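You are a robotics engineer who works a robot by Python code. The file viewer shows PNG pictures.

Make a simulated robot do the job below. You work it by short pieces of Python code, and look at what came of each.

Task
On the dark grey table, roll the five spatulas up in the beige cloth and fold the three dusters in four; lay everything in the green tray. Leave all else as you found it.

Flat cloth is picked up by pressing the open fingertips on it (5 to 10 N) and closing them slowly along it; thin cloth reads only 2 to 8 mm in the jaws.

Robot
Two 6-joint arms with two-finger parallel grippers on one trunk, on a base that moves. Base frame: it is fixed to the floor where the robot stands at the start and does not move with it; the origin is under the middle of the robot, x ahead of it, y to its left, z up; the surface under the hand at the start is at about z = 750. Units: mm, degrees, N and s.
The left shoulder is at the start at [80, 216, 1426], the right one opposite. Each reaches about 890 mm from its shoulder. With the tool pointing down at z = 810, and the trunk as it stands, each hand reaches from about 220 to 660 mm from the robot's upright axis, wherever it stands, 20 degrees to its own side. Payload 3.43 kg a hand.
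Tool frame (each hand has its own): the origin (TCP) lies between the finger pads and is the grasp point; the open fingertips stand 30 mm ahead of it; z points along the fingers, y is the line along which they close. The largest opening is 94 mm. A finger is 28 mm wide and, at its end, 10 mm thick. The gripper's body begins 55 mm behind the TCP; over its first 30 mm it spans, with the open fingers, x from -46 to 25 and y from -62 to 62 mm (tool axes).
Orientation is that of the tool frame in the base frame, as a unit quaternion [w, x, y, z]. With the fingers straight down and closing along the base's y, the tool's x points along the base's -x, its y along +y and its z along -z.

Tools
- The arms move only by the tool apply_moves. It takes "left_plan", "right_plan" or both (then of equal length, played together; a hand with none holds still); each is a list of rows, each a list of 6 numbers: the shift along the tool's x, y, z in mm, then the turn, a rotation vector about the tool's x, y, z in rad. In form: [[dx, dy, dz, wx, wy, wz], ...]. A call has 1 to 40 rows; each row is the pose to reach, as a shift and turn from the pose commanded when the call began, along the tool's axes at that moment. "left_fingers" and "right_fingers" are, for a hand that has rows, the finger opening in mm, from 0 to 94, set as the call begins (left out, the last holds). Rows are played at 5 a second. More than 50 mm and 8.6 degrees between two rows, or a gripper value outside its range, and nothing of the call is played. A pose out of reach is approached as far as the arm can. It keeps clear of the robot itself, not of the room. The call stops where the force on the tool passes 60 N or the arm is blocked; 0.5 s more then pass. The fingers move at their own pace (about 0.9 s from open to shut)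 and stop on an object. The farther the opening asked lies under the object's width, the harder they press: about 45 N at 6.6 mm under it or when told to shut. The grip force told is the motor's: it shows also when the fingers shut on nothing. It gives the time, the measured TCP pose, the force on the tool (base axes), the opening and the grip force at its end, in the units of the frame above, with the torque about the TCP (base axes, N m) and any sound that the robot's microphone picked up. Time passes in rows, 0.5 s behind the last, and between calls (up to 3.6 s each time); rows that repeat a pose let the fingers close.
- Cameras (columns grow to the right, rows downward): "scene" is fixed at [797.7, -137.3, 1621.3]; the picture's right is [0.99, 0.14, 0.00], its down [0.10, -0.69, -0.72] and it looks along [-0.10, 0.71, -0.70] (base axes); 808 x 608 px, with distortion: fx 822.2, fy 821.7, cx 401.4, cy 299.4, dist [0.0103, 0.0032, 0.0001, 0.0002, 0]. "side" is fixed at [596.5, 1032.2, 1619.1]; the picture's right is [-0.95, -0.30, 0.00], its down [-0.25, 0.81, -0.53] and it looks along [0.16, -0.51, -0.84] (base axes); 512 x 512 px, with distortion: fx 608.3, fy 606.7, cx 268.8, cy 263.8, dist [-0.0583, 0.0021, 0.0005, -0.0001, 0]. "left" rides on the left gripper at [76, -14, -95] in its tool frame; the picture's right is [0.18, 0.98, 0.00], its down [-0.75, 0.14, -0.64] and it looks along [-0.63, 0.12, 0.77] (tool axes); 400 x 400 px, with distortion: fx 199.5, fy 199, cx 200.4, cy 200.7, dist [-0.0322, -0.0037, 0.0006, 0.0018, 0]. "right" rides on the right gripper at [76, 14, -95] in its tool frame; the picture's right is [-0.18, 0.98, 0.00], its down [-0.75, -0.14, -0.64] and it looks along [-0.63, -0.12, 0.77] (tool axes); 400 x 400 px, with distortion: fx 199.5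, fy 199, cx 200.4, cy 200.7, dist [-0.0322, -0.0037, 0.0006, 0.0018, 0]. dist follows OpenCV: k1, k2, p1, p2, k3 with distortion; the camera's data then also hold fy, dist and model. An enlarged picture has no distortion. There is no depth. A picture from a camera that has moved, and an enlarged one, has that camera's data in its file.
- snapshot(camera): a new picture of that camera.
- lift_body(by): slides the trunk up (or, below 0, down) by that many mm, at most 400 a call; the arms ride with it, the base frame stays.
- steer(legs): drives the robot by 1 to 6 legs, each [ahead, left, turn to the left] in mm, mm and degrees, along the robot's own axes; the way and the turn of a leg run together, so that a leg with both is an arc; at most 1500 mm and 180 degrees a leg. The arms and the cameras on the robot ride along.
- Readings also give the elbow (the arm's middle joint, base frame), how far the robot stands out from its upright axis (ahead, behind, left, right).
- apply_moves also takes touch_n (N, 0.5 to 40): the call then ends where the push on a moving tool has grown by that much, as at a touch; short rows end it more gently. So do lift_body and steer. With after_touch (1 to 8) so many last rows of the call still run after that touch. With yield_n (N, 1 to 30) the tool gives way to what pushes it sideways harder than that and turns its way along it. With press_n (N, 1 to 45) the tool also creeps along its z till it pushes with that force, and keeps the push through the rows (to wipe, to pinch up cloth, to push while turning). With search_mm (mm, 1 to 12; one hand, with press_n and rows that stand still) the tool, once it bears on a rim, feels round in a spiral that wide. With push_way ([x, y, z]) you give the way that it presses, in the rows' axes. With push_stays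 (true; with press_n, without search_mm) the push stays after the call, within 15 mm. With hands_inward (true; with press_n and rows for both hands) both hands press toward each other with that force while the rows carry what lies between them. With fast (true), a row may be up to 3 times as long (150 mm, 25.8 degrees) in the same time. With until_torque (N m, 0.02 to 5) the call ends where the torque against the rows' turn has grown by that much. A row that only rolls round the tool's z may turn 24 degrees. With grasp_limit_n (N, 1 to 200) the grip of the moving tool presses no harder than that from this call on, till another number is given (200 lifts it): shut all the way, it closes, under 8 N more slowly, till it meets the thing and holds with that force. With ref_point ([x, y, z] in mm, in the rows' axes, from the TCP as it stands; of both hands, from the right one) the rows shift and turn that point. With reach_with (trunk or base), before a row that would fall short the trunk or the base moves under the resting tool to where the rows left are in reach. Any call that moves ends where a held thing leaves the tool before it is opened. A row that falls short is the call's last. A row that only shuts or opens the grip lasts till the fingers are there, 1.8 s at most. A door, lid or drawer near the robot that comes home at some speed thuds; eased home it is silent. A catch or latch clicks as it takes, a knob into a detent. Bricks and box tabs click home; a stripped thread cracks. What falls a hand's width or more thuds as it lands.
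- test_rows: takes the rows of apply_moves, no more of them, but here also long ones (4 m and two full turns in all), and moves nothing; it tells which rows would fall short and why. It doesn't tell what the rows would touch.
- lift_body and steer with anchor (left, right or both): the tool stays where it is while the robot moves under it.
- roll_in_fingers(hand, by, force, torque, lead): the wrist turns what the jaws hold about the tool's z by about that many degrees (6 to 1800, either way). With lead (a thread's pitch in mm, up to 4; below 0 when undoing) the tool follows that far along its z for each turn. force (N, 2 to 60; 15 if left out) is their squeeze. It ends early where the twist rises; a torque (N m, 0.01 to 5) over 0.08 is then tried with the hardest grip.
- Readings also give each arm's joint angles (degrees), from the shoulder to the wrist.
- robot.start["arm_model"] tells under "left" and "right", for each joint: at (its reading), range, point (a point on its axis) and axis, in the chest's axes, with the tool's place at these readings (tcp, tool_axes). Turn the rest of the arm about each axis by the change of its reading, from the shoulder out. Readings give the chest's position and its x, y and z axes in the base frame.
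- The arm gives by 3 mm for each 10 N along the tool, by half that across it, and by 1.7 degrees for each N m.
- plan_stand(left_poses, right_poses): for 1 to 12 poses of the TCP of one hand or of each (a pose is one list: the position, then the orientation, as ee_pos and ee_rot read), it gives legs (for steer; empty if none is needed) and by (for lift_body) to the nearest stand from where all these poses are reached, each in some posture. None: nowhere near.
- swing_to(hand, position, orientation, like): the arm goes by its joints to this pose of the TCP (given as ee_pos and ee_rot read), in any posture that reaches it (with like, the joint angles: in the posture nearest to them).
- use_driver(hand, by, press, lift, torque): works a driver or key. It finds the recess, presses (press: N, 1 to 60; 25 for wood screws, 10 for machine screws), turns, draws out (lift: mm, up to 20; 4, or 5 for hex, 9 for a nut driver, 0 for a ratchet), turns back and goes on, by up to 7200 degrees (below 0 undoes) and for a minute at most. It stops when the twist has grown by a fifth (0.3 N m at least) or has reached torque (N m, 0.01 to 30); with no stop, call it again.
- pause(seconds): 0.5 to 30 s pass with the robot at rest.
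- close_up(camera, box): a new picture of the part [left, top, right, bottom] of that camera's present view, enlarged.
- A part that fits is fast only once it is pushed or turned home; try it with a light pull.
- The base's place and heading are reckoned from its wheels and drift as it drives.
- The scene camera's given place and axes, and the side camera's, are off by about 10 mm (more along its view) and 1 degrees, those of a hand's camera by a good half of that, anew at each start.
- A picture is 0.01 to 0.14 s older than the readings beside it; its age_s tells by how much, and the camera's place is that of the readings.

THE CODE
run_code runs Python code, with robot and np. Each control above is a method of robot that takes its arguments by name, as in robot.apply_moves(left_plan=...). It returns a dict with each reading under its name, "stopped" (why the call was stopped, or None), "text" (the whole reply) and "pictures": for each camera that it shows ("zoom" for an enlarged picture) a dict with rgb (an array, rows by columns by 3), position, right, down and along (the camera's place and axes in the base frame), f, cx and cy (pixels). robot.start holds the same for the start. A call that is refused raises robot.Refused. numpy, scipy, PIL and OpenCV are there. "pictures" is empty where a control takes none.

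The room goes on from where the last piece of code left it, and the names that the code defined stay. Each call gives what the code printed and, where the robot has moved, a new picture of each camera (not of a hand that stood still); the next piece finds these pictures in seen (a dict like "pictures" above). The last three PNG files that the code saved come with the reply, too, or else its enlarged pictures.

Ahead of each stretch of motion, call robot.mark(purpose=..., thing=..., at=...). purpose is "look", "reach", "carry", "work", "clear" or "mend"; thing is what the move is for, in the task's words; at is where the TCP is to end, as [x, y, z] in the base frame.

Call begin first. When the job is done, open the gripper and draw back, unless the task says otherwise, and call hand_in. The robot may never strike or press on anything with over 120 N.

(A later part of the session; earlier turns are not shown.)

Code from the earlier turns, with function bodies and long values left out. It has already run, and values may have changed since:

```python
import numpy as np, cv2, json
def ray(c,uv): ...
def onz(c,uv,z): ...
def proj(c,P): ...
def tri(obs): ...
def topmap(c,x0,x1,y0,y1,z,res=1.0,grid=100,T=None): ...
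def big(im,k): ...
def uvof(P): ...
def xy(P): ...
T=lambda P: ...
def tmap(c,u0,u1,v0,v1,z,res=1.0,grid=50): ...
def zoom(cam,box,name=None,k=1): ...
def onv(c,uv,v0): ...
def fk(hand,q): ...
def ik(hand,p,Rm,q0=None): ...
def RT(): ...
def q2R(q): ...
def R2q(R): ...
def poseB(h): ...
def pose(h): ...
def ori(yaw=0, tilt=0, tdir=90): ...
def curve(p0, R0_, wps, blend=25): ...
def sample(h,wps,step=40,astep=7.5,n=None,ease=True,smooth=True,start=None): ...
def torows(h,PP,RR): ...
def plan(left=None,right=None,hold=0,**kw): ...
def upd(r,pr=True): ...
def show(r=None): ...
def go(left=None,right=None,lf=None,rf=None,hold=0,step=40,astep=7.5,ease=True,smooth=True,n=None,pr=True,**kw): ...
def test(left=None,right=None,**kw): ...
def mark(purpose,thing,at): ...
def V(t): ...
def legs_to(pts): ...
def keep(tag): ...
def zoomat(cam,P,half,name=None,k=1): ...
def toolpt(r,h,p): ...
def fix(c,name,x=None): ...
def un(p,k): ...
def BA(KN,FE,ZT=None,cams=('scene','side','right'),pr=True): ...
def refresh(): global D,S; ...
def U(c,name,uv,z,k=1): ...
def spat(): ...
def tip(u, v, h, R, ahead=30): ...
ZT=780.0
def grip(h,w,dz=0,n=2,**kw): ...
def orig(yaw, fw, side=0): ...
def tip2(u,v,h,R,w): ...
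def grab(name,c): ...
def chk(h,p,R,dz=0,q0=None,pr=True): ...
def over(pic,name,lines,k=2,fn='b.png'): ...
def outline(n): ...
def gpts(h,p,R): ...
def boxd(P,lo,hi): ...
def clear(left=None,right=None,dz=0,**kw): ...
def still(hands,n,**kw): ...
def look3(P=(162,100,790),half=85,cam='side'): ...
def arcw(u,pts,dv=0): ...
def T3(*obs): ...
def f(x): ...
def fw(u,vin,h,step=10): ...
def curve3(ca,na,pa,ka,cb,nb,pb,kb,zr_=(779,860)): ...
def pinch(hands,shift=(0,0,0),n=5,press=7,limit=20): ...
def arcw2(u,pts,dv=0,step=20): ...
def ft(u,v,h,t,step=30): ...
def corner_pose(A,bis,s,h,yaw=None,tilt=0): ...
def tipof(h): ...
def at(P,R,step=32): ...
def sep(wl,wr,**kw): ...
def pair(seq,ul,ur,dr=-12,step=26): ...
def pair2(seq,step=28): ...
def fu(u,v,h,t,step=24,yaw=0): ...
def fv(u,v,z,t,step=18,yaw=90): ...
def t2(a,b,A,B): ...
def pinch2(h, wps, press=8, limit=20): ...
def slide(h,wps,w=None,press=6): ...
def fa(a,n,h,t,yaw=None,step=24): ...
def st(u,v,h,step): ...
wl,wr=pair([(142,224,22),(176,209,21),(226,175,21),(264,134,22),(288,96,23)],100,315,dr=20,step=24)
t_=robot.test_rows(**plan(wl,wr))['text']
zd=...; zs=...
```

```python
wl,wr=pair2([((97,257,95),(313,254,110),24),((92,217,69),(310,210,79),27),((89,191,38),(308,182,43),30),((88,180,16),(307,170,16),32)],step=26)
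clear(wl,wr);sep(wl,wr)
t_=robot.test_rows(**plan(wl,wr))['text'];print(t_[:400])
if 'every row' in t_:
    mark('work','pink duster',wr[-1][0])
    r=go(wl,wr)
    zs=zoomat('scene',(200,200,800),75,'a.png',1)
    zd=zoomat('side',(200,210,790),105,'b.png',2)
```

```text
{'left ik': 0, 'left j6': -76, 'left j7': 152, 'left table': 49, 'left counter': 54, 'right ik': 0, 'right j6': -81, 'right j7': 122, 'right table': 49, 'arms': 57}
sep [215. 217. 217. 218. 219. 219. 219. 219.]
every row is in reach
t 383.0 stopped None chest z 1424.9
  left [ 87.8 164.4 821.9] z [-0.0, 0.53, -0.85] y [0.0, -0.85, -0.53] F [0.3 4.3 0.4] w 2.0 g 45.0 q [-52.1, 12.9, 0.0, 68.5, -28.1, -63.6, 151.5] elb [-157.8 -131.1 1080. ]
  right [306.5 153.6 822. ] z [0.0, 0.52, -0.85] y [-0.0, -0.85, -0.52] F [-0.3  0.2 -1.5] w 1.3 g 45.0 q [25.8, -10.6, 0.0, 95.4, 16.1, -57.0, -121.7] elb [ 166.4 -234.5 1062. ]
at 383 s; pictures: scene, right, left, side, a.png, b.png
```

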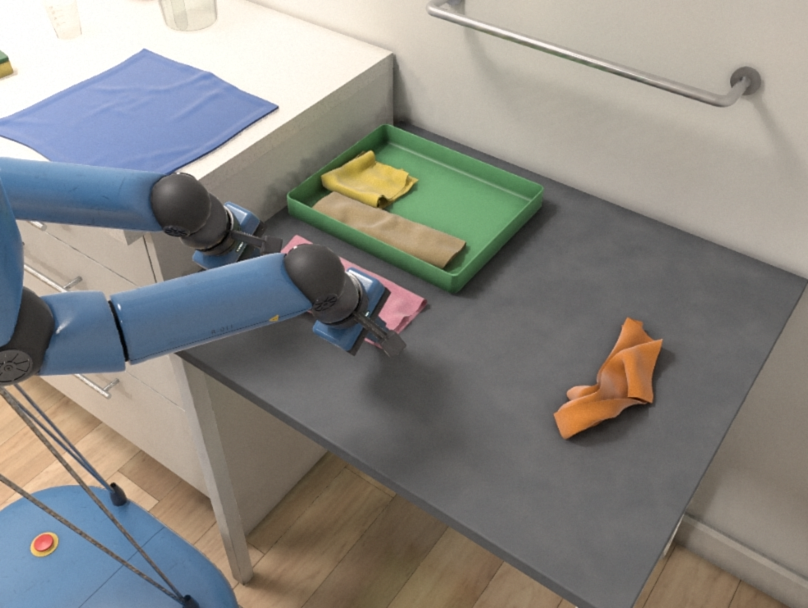

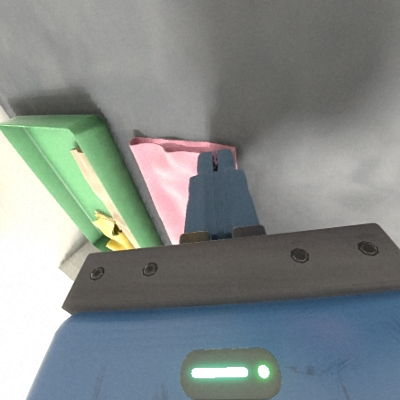

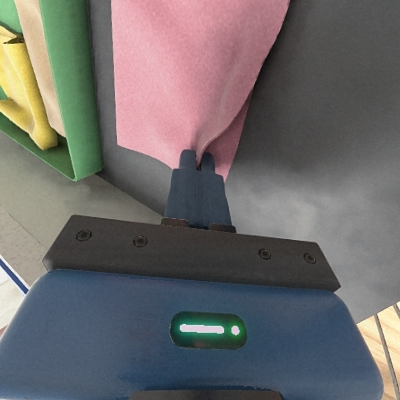

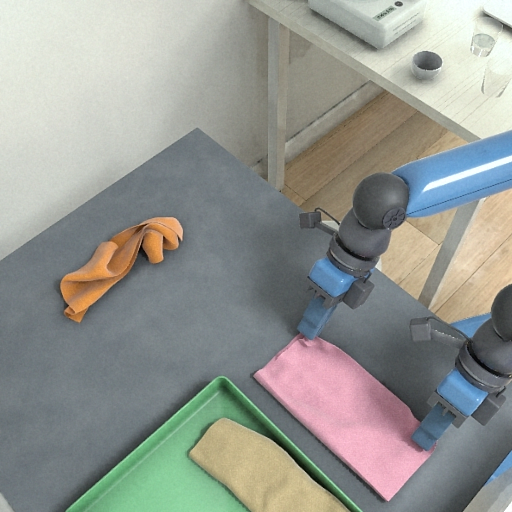

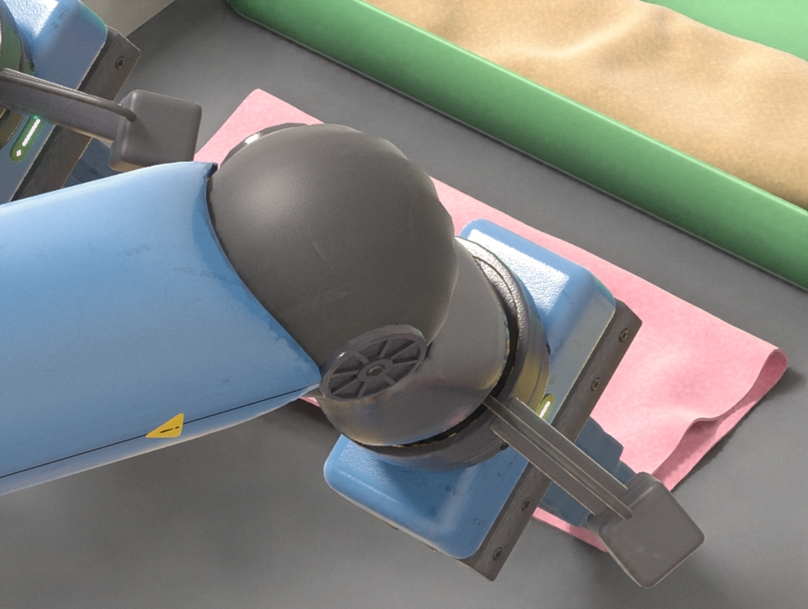

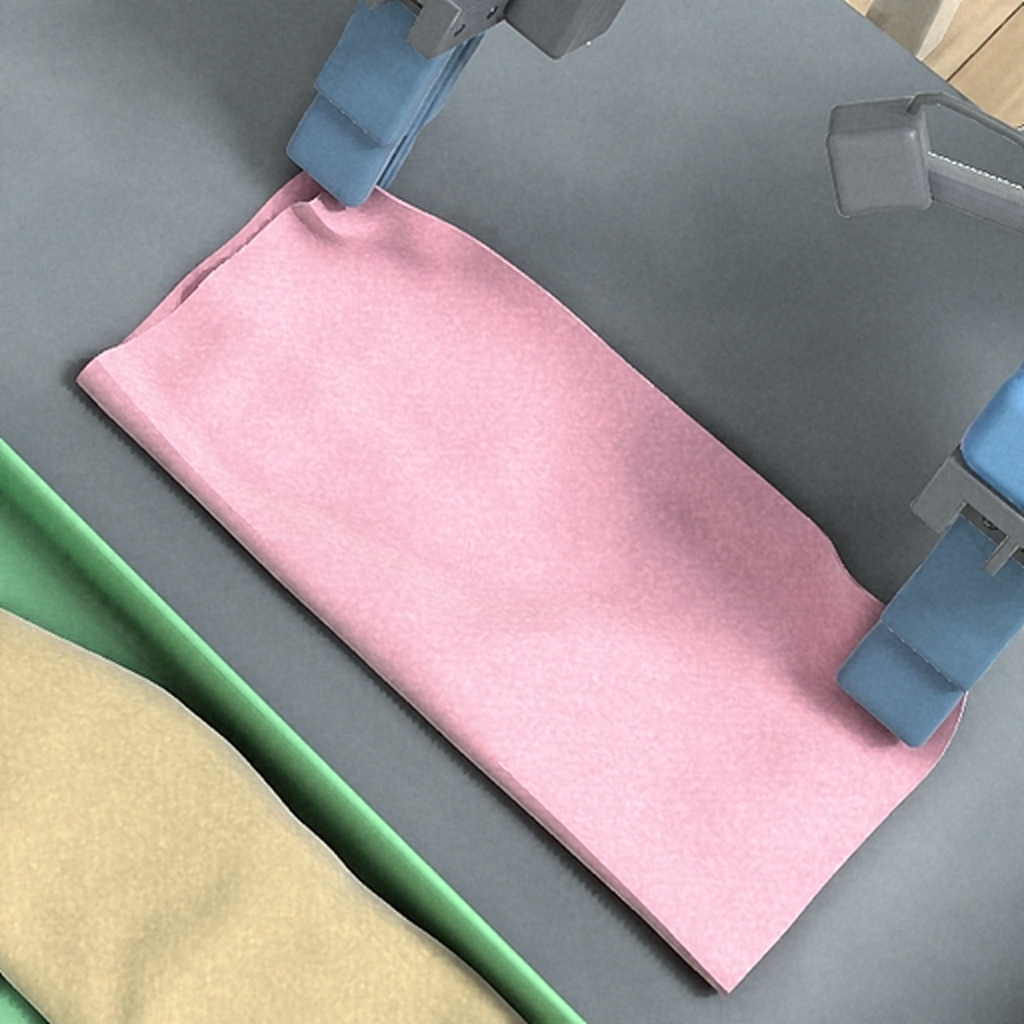

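```python
print('fold',T3((zs,'scene',(786,357),1),(zd,'side',(80,376),2)),T3((zs,'scene',(257,90),1),(zd,'side',(728,990),2)))
print(U(zd,'side',[(470,232),(550,290),(660,390),(810,520),(860,590)],790,2).round())
print(U(zd,'side',[(300,173),(230,240),(160,310)],783,2).round(),U(zd,'side',[(290,207),(230,258),(160,320)],788,2).round())
zl=zoom('left',[150,0,330,200],'a.png',2)
zr=zoom('right',[120,100,260,200],'b.png',2)
```

```text
fold (array([317.4, 269.2, 787.8]), [0.0, 0.0]) (array([ 72.3, 267.7, 792.2]), [0.7, 0.7])
[[267. 153. 790.]
 [237. 151. 790.]
 [193. 152. 790.]
 [138. 151. 790.]
 [115. 157. 790.]]
[[319. 173. 783.]
 [318. 205. 783.]
 [317. 236. 783.]] [[312. 185. 788.]
 [313. 211. 788.]
 [313. 240. 788.]]
at 383 s; pictures: a.png, b.png
```

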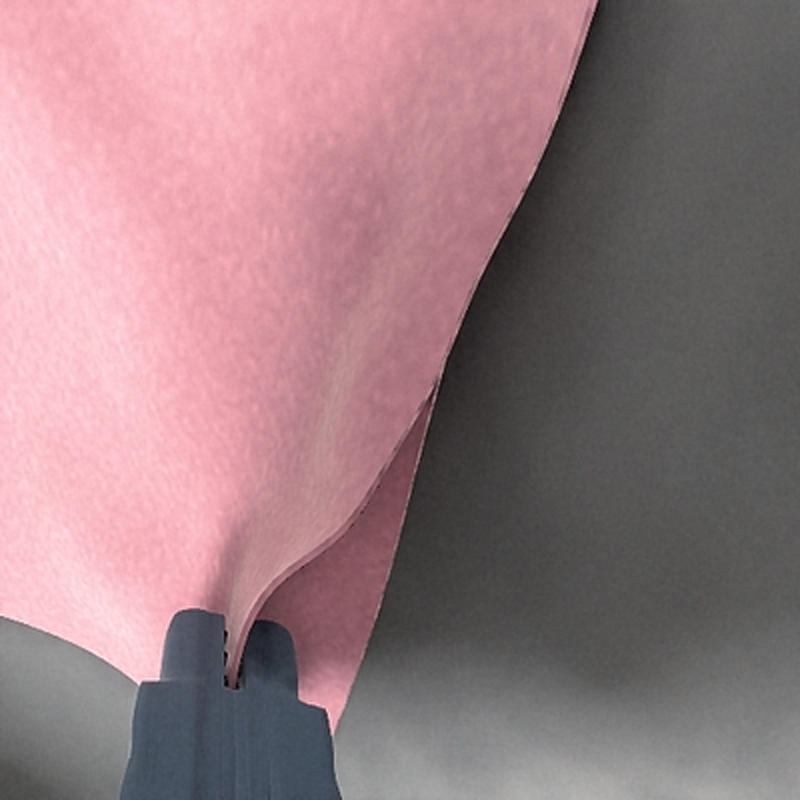

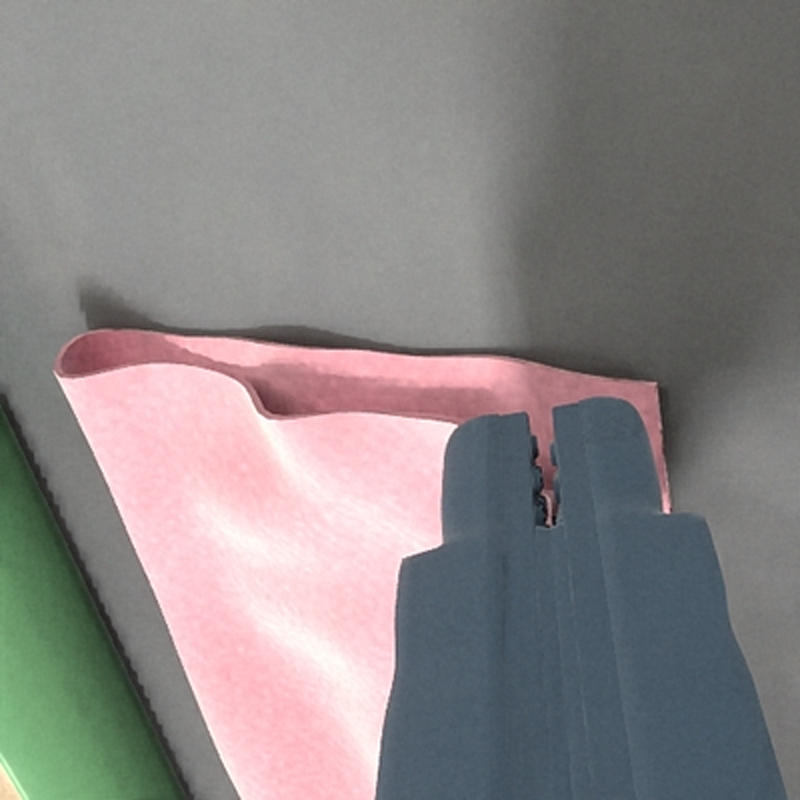

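```python
wl,wr=pair2([((83,182,15),(301,172,15),32)],step=8)
r=go(wl,wr)
wl=[at((83,182,ZT+27),ori(90,31,90),4),at((80,172,ZT+75),ori(90,28,90),26),at((40,120,ZT+170),ori(98,30,72),36),at((-25,80,1005),ori(108,35,52),36)]
wr=[at((301,172,ZT+27),ori(90,31,90),4),at((301,170,ZT+68),ori(84,24,90),24),at((298,195,ZT+75),ori(40,10,90),30),at((294,211,ZT+45),ori(0,0,90),24)]
clear(wl,wr)
t_=robot.test_rows(**plan(wl,wr))['text'];print(t_[:400])
a=plan(wl,wr);print(np.round(np.array(a['left_plan'])[:7,:3],1),np.round(np.array(a['right_plan'])[:7,:3],1))
```

```text
t 383.7 stopped None chest z 1424.9
  left [ 82.8 166.2 820.3] z [-0.0, 0.53, -0.85] y [0.0, -0.85, -0.53] F [1.2 4.4 0.2] w 2.0 g 44.9 q [-51.4, 12.5, 0.0, 68.7, -27.9, -63.2, 150.9] elb [-160.9 -131.7 1079. ]
  right [300.8 156.2 820.3] z [0.0, 0.53, -0.85] y [-0.0, -0.85, -0.53] F [-1.2  1.4  1. ] w 1.3 g 44.9 q [24.6, -10.8, 0.0, 95.1, 15.8, -55.6, -120.7] elb [ 166.8 -235.4 1062. ]
{'left ik': 0, 'left j6': -88, 'left j7': 151, 'left counter': 48, 'left table': 49, 'right ik': 0, 'right j6': -93, 'right j7': 121, 'right table': 49, 'arms': 60}
every row is in reach
[[  0.1  -0.2  -0.1]
 [  0.2  -0.9  -1. ]
 [  0.2  -2.2  -2.9]
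 [  0.2  -4.   -5.6]
 [  0.2  -6.1  -9.1]
 [  0.   -9.8 -16.1]
 [ -0.9 -16.6 -32.2]] [[  0.   -0.2  -0.3]
 [  0.1  -1.6  -2.5]
 [  0.2  -4.4  -6.6]
 [  0.2  -9.4 -14.1]
 [  0.3 -25.6 -38.7]
 [  0.2 -32.1 -46.6]
 [  0.  -36.4 -47. ]]
at 384 s; pictures: scene, right, left, side
```

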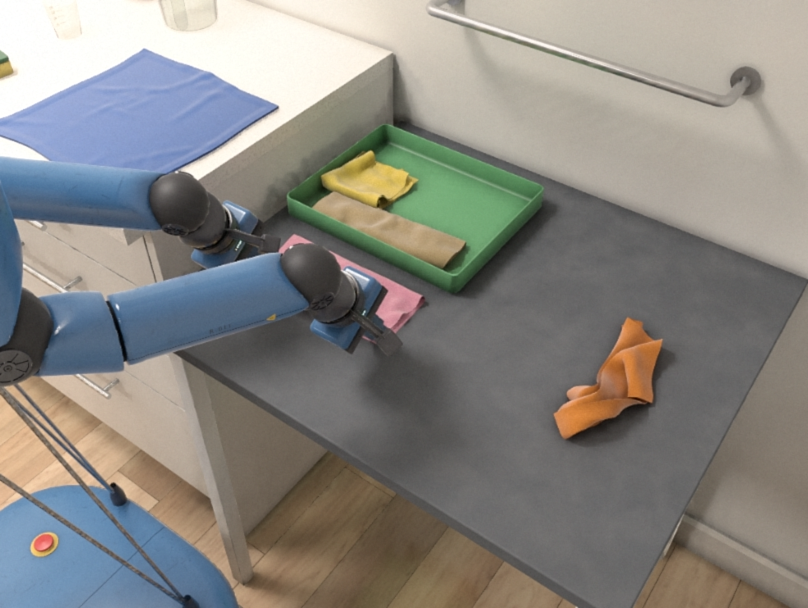

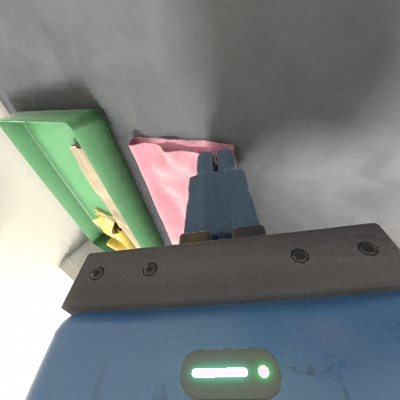

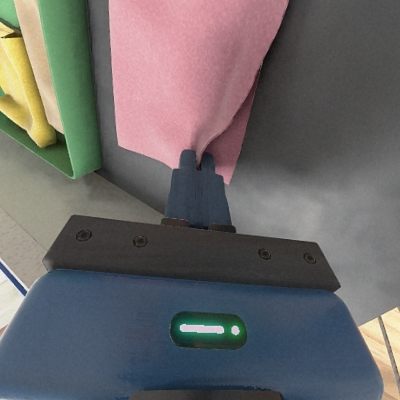

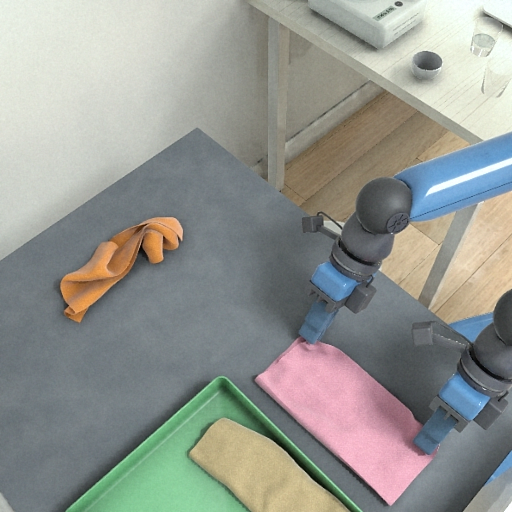

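```python
wl=[at((83,179,ZT+25),ori(90,31,90),4),at((80,152,ZT+70),ori(90,29,90),26),at((40,115,ZT+170),ori(98,30,72),36),at((-25,80,1005),ori(108,35,52),36)]
wr=[at((301,169,ZT+25),ori(90,31,90),3.5),at((301,150,ZT+66),ori(84,25,90),24),at((298,185,ZT+75),ori(40,10,90),30),at((294,211,ZT+45),ori(0,0,90),24)]
t_=robot.test_rows(**plan(wl,wr))['text'];print(t_[:400])
if 'every row' in t_:
    mark('clear','pink duster',wr[-1][0])
    r=go(wl,wr,lf=38,rf=36)
    zs=zoomat('scene',(200,210,790),75,'a.png',1)
    zd=zoomat('side',(200,210,790),105,'b.png',2)
    zr=zoom('right',[130,60,310,240],'c.png',2)
```

```text
every row is in reach
t 387.7 stopped None chest z 1424.9
  left [ -34.8   67.4 1029.5] z [0.35, 0.45, -0.82] y [0.37, -0.87, -0.32] F [1.7 1.4 0. ] w 38.0 g 0.0 q [-38.3, -15.8, 0.0, 136.8, -0.5, -86.3, 146.6] elb [-290.4 -250.7 1066. ]
  right [294.3 211.3 855.3] z [-0.0, -0.0, -1.0] y [-1.0, -0.0, 0.0] F [-0.2 -1.3  1.4] w 36.3 g 0.1 q [14.5, 12.6, 0.0, 80.7, 0.0, -93.4, -15.2] elb [ 210.8  -96.4 1079. ]
at 388 s; pictures: scene, right, left, side, a.png, b.png, c.png
```

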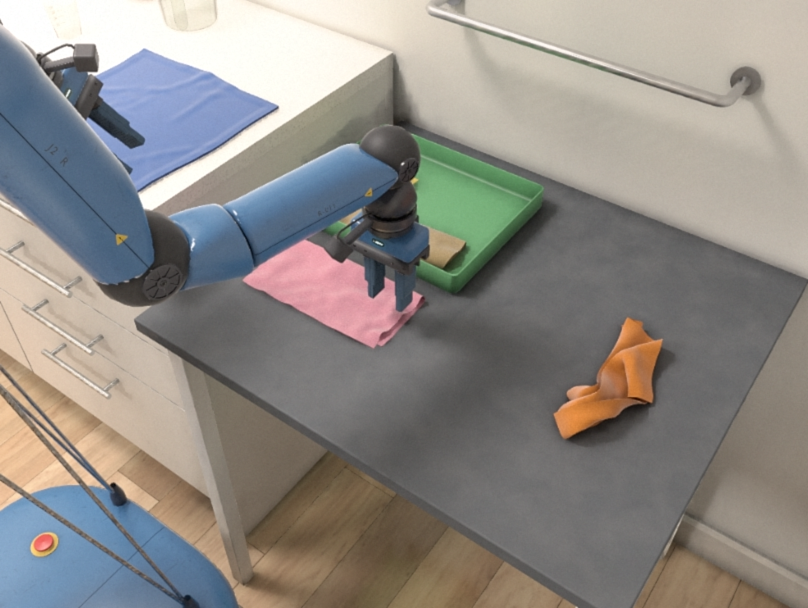

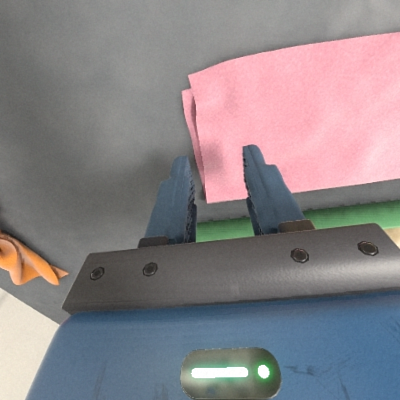

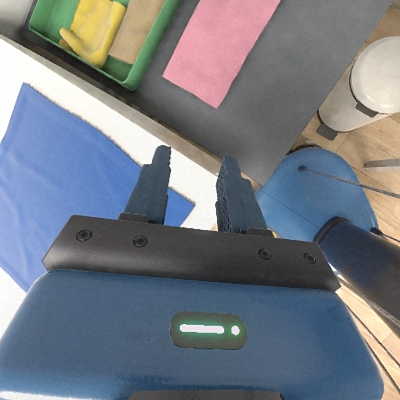

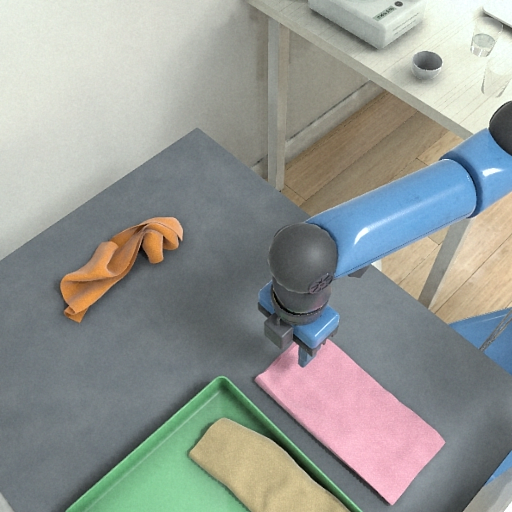

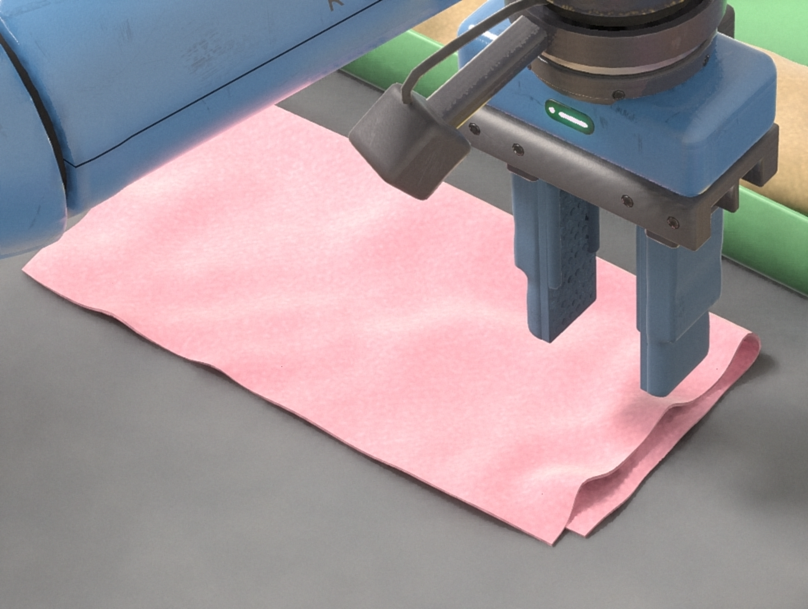

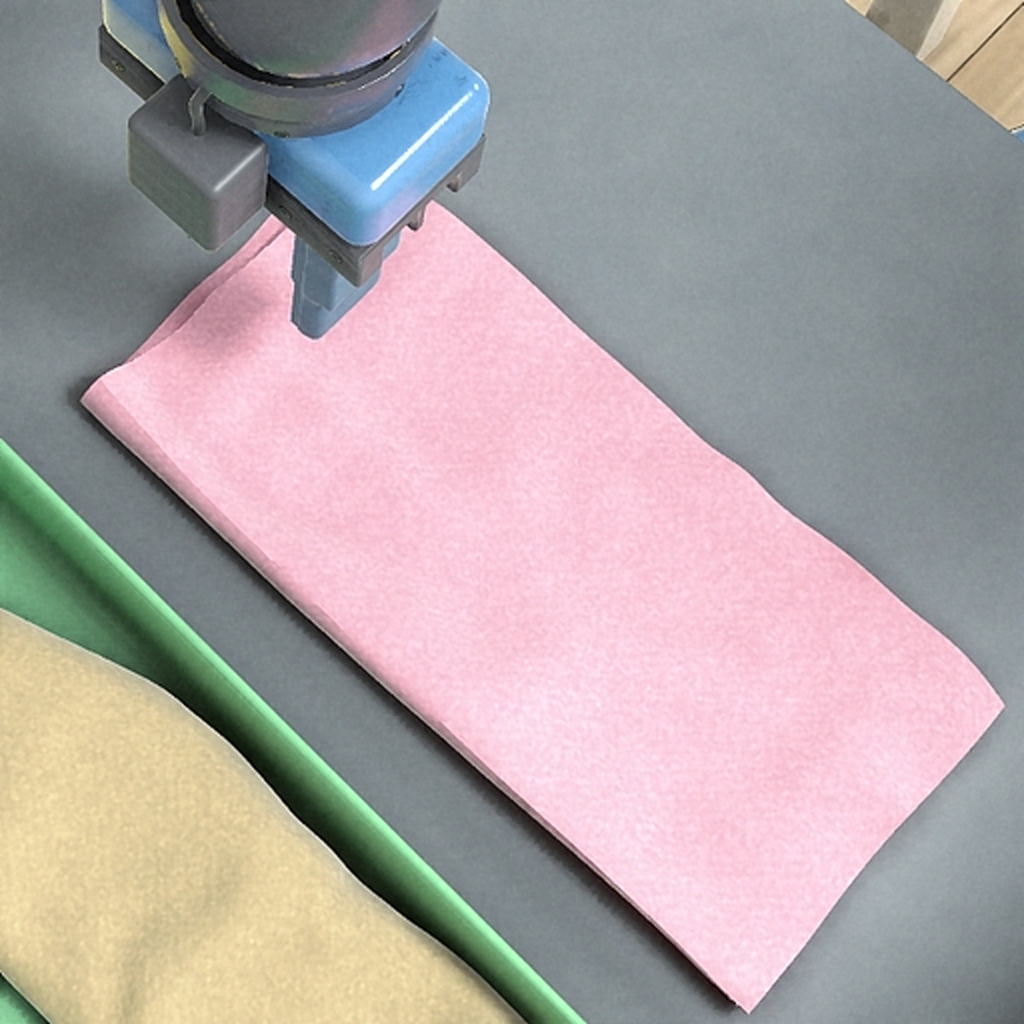

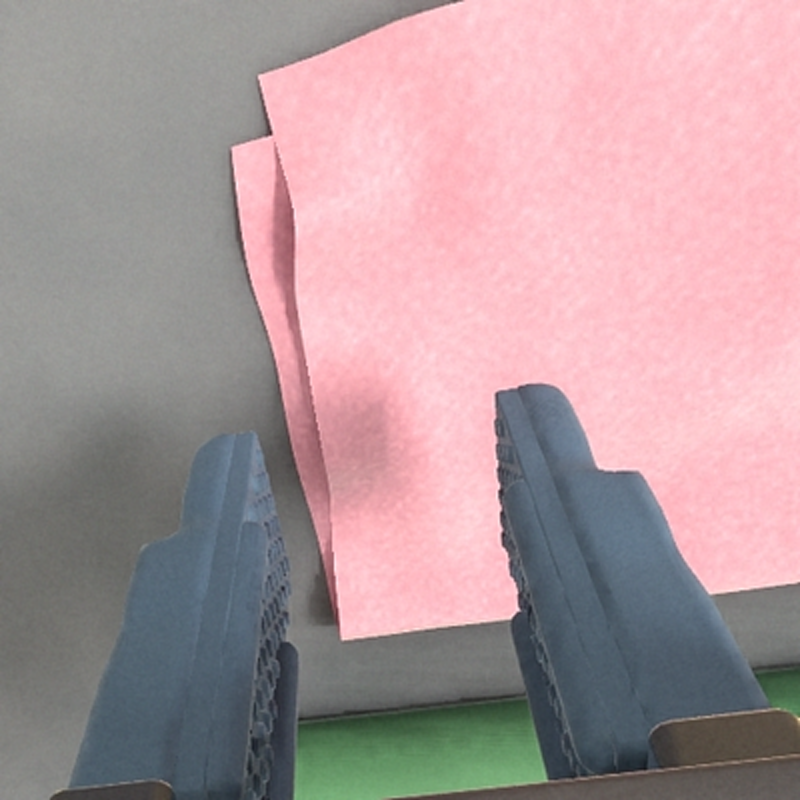

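```python
print('bottom');curve3(zs,'scene',[(585,535),(620,503),(660,458),(700,418),(735,381),(758,355)],1,zr,'right',[(231,147),(240,220),(252,290),(272,350),(290,450),(312,530),(330,600),(340,635)],2,zr_=(775,810))
print('top');curve3(zs,'scene',[(553,544),(568,512),(582,482),(615,468),(648,435),(668,407),(700,398),(730,360),(750,333)],1,zr,'right',[(258,75),(275,140),(294,210),(296,280),(306,370),(322,440),(332,500),(332,570),(341,639)],2,zr_=(775,810))
print(U(zd,'side',[(1003,706),(880,850),(749,1012),(81,400),(430,198),(700,437)],784,2).round())
```

```text
bottom
(585, 535) [313.3 166.1 780. ] 0.2
(620, 503) [314.8 184.4 781. ] 0.2
(660, 458) [313.8 209.3 781.8] 0.1
(700, 418) [313.9 233.5 781.8] 0.3
(735, 381) [313.1 256.4 781.3] 0.1
(758, 355) [312.4 271.9 781.5] 0.1
top
(553, 544) [306.4 157.1 779. ] 0.2
(568, 512) [304.8 168.  784.5] 0.3
(582, 482) [304.  177.2 791. ] 0.2
(615, 468) [306.2 193.2 785.7] 0.3
(648, 435) [306.9 211.8 787. ] 0.2
(668, 407) [306.4 224.5 790.2] 0.2
(700, 398) [308.1 241.6 781.8] 0.4
(730, 360) [310.2 257.1 789.5] 0.3
(750, 333) [310.5 269.  793.8] 1.5
[[ 67. 153. 784.]
 [ 67. 209. 784.]
 [ 65. 266. 784.]
 [313. 273. 784.]
 [284. 151. 784.]
 [177. 152. 784.]]
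at 388 s; pictures: none, as the robot has not moved
```

```python
Rg=ori(0,1.2,180)
mark('reach','pink duster',(290,210,811))
r=go(None,[at((290.3,210,ZT+12),Rg,20)])
r=go(None,[at((290.3,210,ZT-2),Rg,5)],touch_n=6)
print(tipof('right'))
zs=zoomat('scene',(290,210,790),30,'a.png',1)
zr=zoom('right',[150,90,290,230],'c.png',2)
```

```text
t 388.8 stopped None chest z 1424.9
  left [ -34.9   67.3 1029.6] z [0.35, 0.45, -0.82] y [0.36, -0.87, -0.32] F [1.7 1.4 0.1] w 38.0 g 0.1 q [-38.4, -15.7, 0.0, 136.8, -0.6, -86.3, 146.6] elb [-290.4 -250.7 1066. ]
  right [290.3 209.5 822. ] z [-0.03, 0.0, -1.0] y [-1.0, -0.0, 0.03] F [-0.9  0.9  0.5] w 36.3 g 0.1 q [14.8, 12.9, 0.0, 74.2, 1.4, -87.4, -15.6] elb [ 211.2  -95.1 1080. ]
t 390.2 stopped stopped in row 4 (right hand): the force on the tool changed by as much as was asked; the commanded pose now lies on the row's line, as far along as the tool got chest z 1424.9
  left [ -34.7   67.5 1029.4] z [0.35, 0.45, -0.82] y [0.36, -0.87, -0.32] F [0.9 1.4 0.2] w 38.0 g 0.1 q [-38.4, -15.7, 0.0, 136.8, -0.6, -86.3, 146.6] elb [-290.4 -250.7 1066. ]
  right [291.2 210.6 812.2] z [-0.02, 0.0, -1.0] y [-1.0, -0.0, 0.02] F [-2.4  0.5  0.9] w 36.3 g 0.0 q [14.7, 13.2, 0.0, 72.1, 1.1, -85.2, -15.5] elb [ 211.1  -92.8 1081. ]
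[290.6 210.8 782.2]
at 390 s; pictures: scene, right, side, a.png, c.png
```

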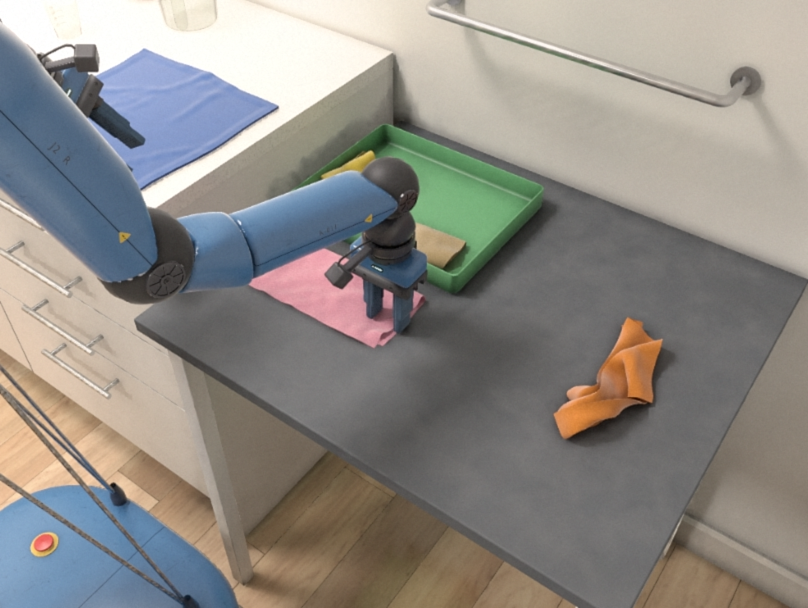

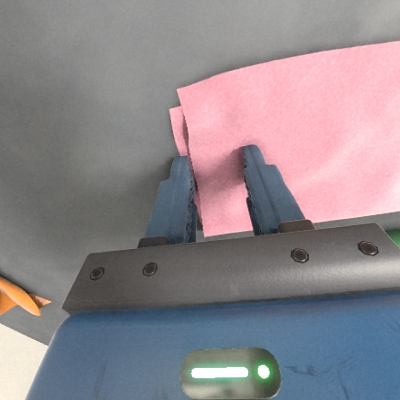

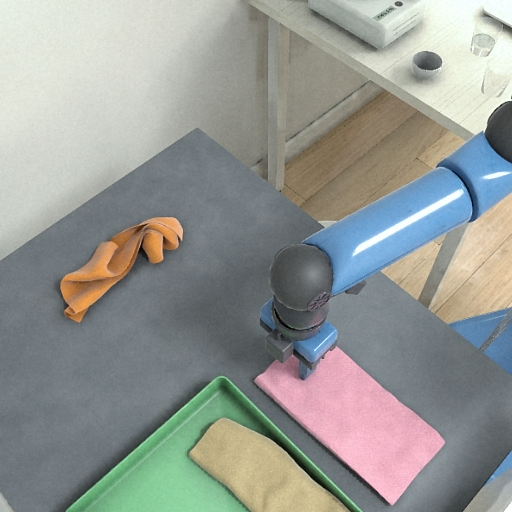

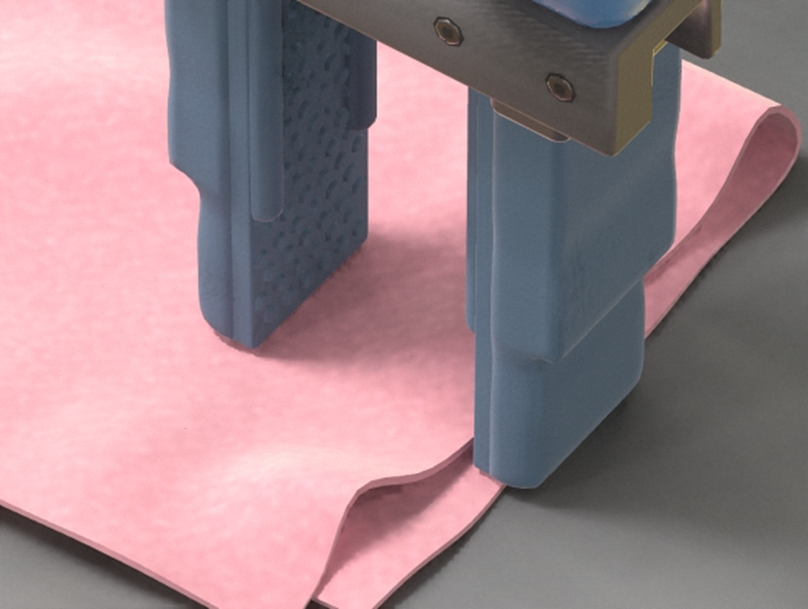

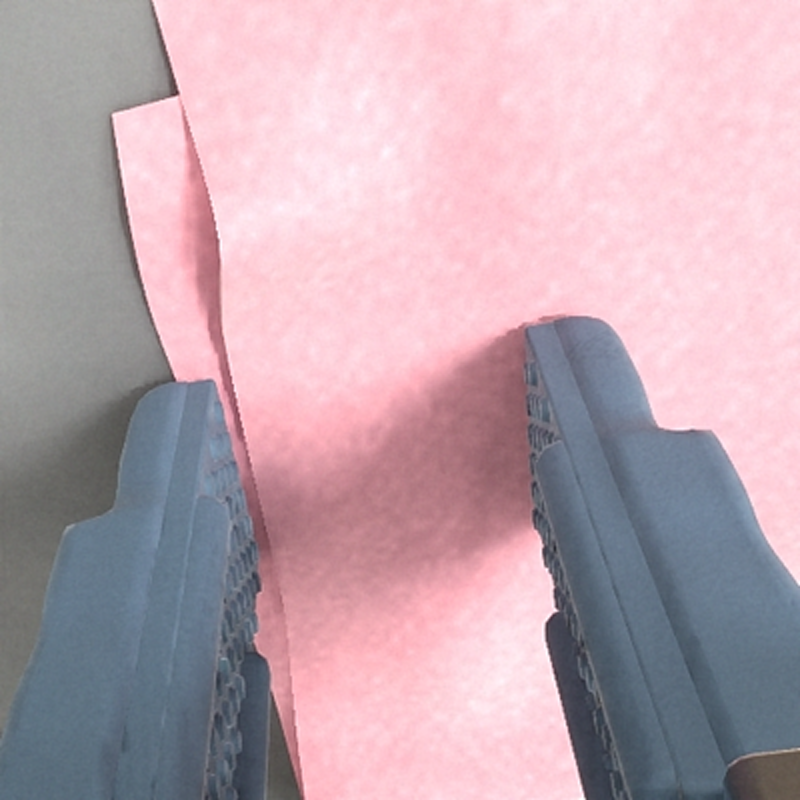

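```python
r=still(['right'],3,press_n=9)
r=pinch(['right'],shift=(-8,0,0),n=9,press=9)
print(tipof('right'))
zs=zoomat('scene',(280,210,790),40,'a.png',1)
zr=zoom('right',[150,70,290,210],'c.png',2)
zd=zoomat('side',(270,210,790),60,'b.png',2)
```

```text
t 391.0 stopped None chest z 1425.0
  left [ -35.6   66.7 1029.7] z [0.35, 0.45, -0.82] y [0.36, -0.87, -0.32] F [1.  2.3 0. ] w 38.0 g 0.1 q [-38.4, -15.7, 0.0, 136.7, -0.6, -86.3, 146.6] elb [-290.4 -250.7 1066. ]
  right [291.1 210.5 811.9] z [-0.02, 0.01, -1.0] y [-1.0, -0.0, 0.02] F [-2.9 -0.2  8.8] w 36.3 g 0.0 q [14.7, 13.2, 0.0, 71.8, 1.0, -84.9, -15.5] elb [ 212.   -92.3 1081. ]
t 393.3 stopped None chest z 1424.9
  left [ -35.4   66.2 1029.9] z [0.35, 0.45, -0.82] y [0.36, -0.87, -0.32] F [1.3 2.4 0.4] w 38.0 g 0.0 q [-38.4, -15.7, 0.0, 136.8, -0.6, -86.3, 146.6] elb [-290.4 -250.7 1066. ]
  right [283.5 210.9 812.1] z [-0.02, 0.01, -1.0] y [-1.0, -0.0, 0.02] F [ 1.6 -0.7  9.9] w 3.0 g 27.2 q [13.7, 13.0, 0.0, 72.2, 1.0, -84.8, -14.7] elb [ 209.4  -93.8 1080. ]
[283.  211.3 782.1]
at 393 s; pictures: scene, right, side, a.png, c.png, b.png
```

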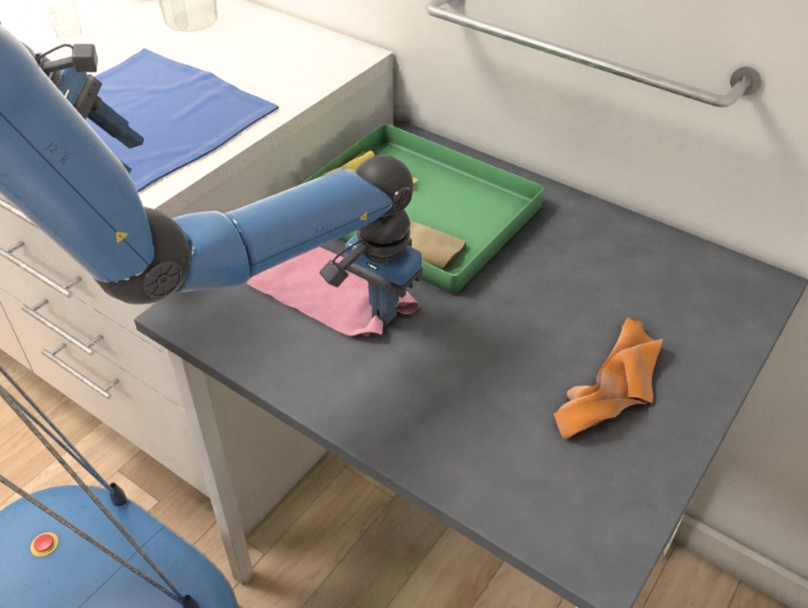

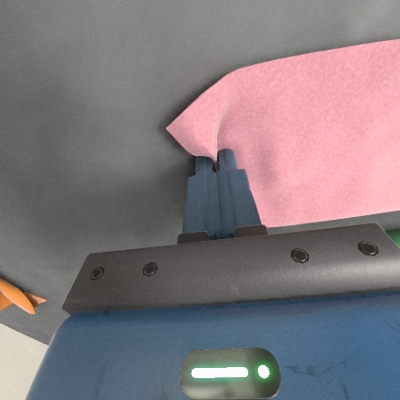

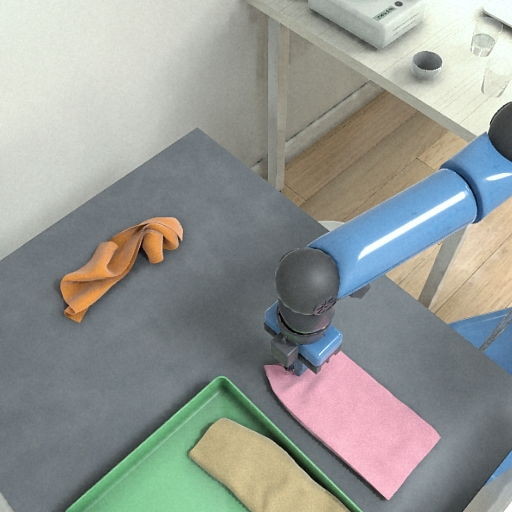

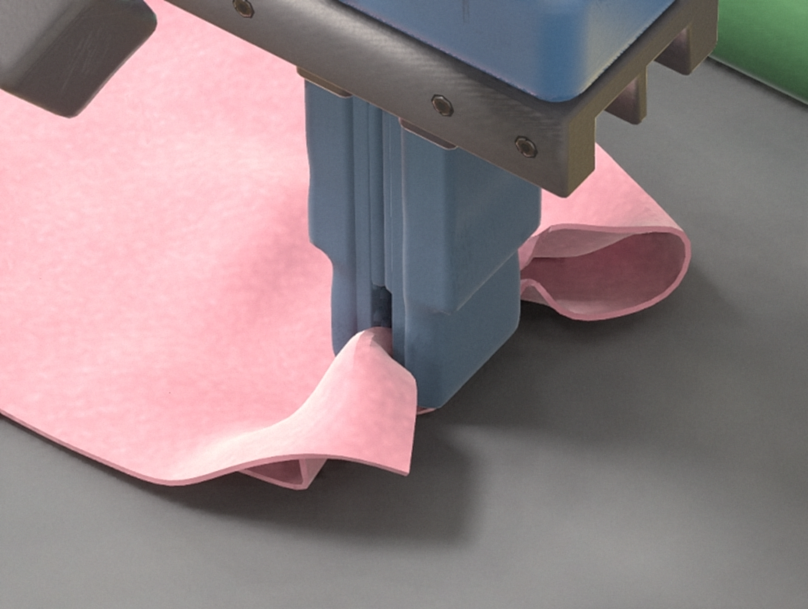

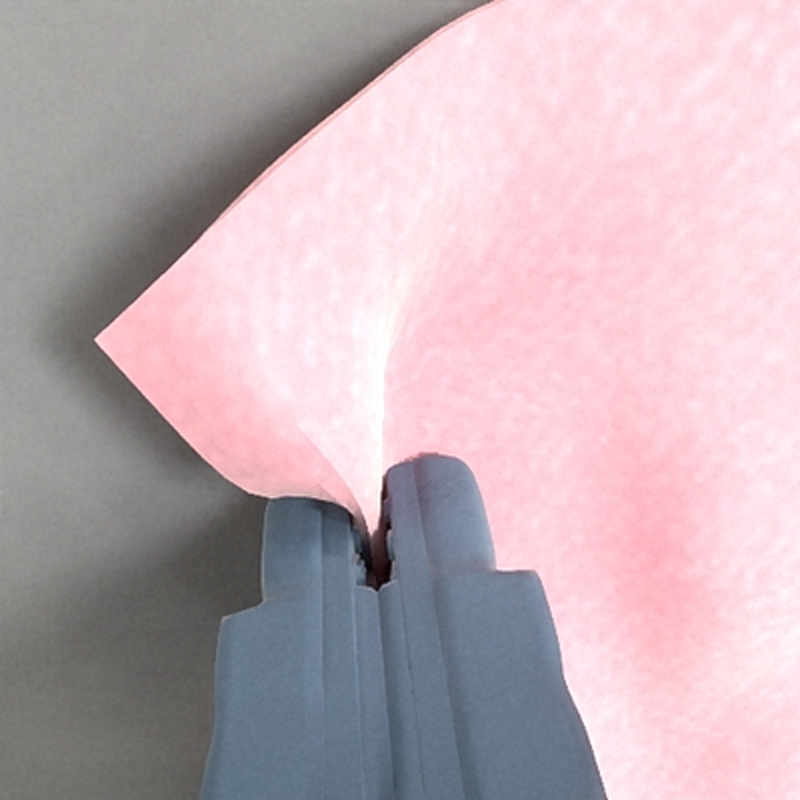

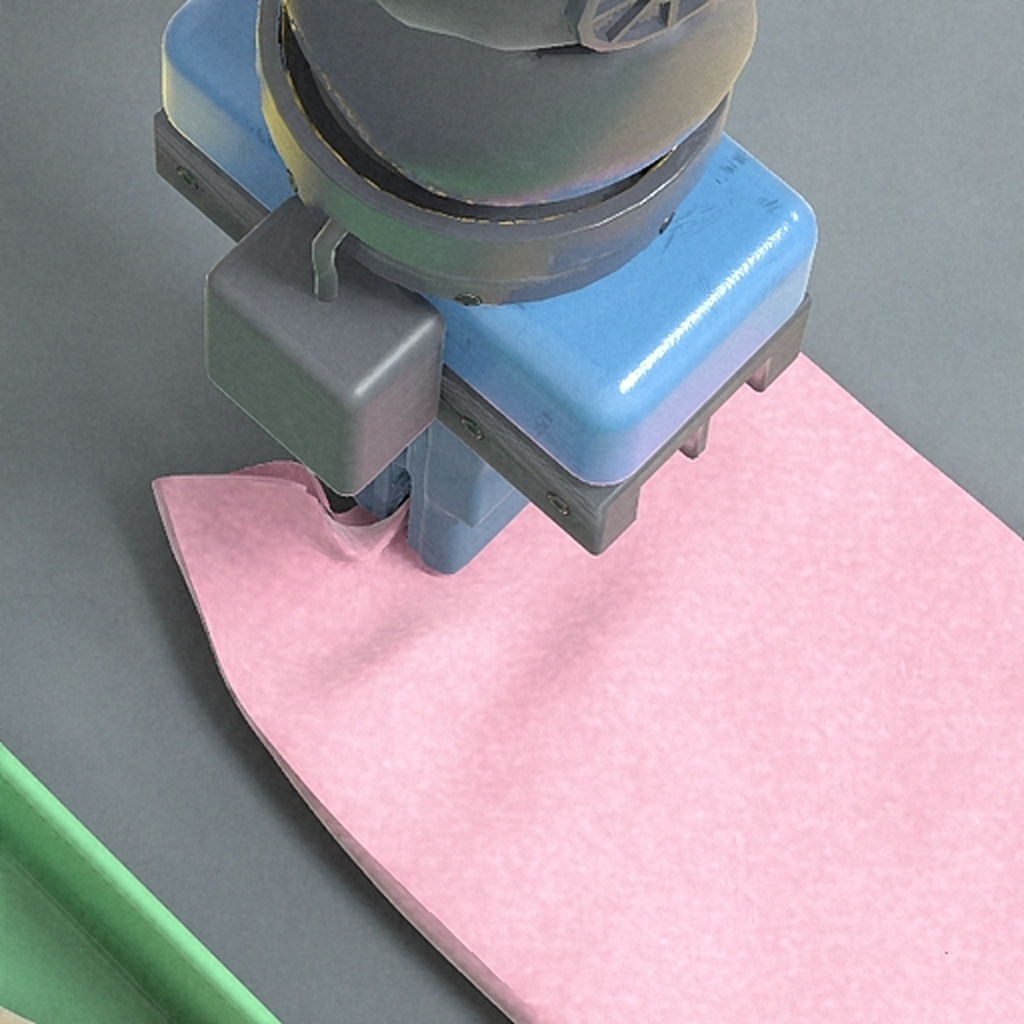

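```python
print(U(seen['side'],'side',[(439,437),(389,499)],784).round())
wr=[fu(277,211,24,2,16),fu(255,211,52,6,20)]
mark('work','pink duster',fu(106,211,21,30)[0])
r=go(None,wr,rf=0,grasp_limit_n=200)
zs=zoomat('scene',(250,210,810),50,'a.png',1)
zd=zoomat('side',(200,210,790),105,'b.png',2)
```

```text
[[ 77. 153. 784.]
 [ 73. 263. 784.]]
t 394.9 stopped None chest z 1424.9
  left [ -35.1   67.4 1029.7] z [0.35, 0.45, -0.82] y [0.36, -0.87, -0.32] F [1.1 2.3 0.9] w 38.0 g 0.2 q [-38.4, -15.7, 0.0, 136.8, -0.6, -86.4, 146.6] elb [-290.4 -250.7 1066. ]
  right [251.5 209.9 857.4] z [0.1, -0.01, -0.99] y [-0.99, -0.0, -0.1] F [-0.5  0.7 -0.3] w 2.6 g 44.9 q [6.1, 10.5, 0.0, 83.6, -6.0, -93.9, -7.4] elb [ 192.  -105.8 1076. ]
at 395 s; pictures: scene, right, side, a.png, b.png
```

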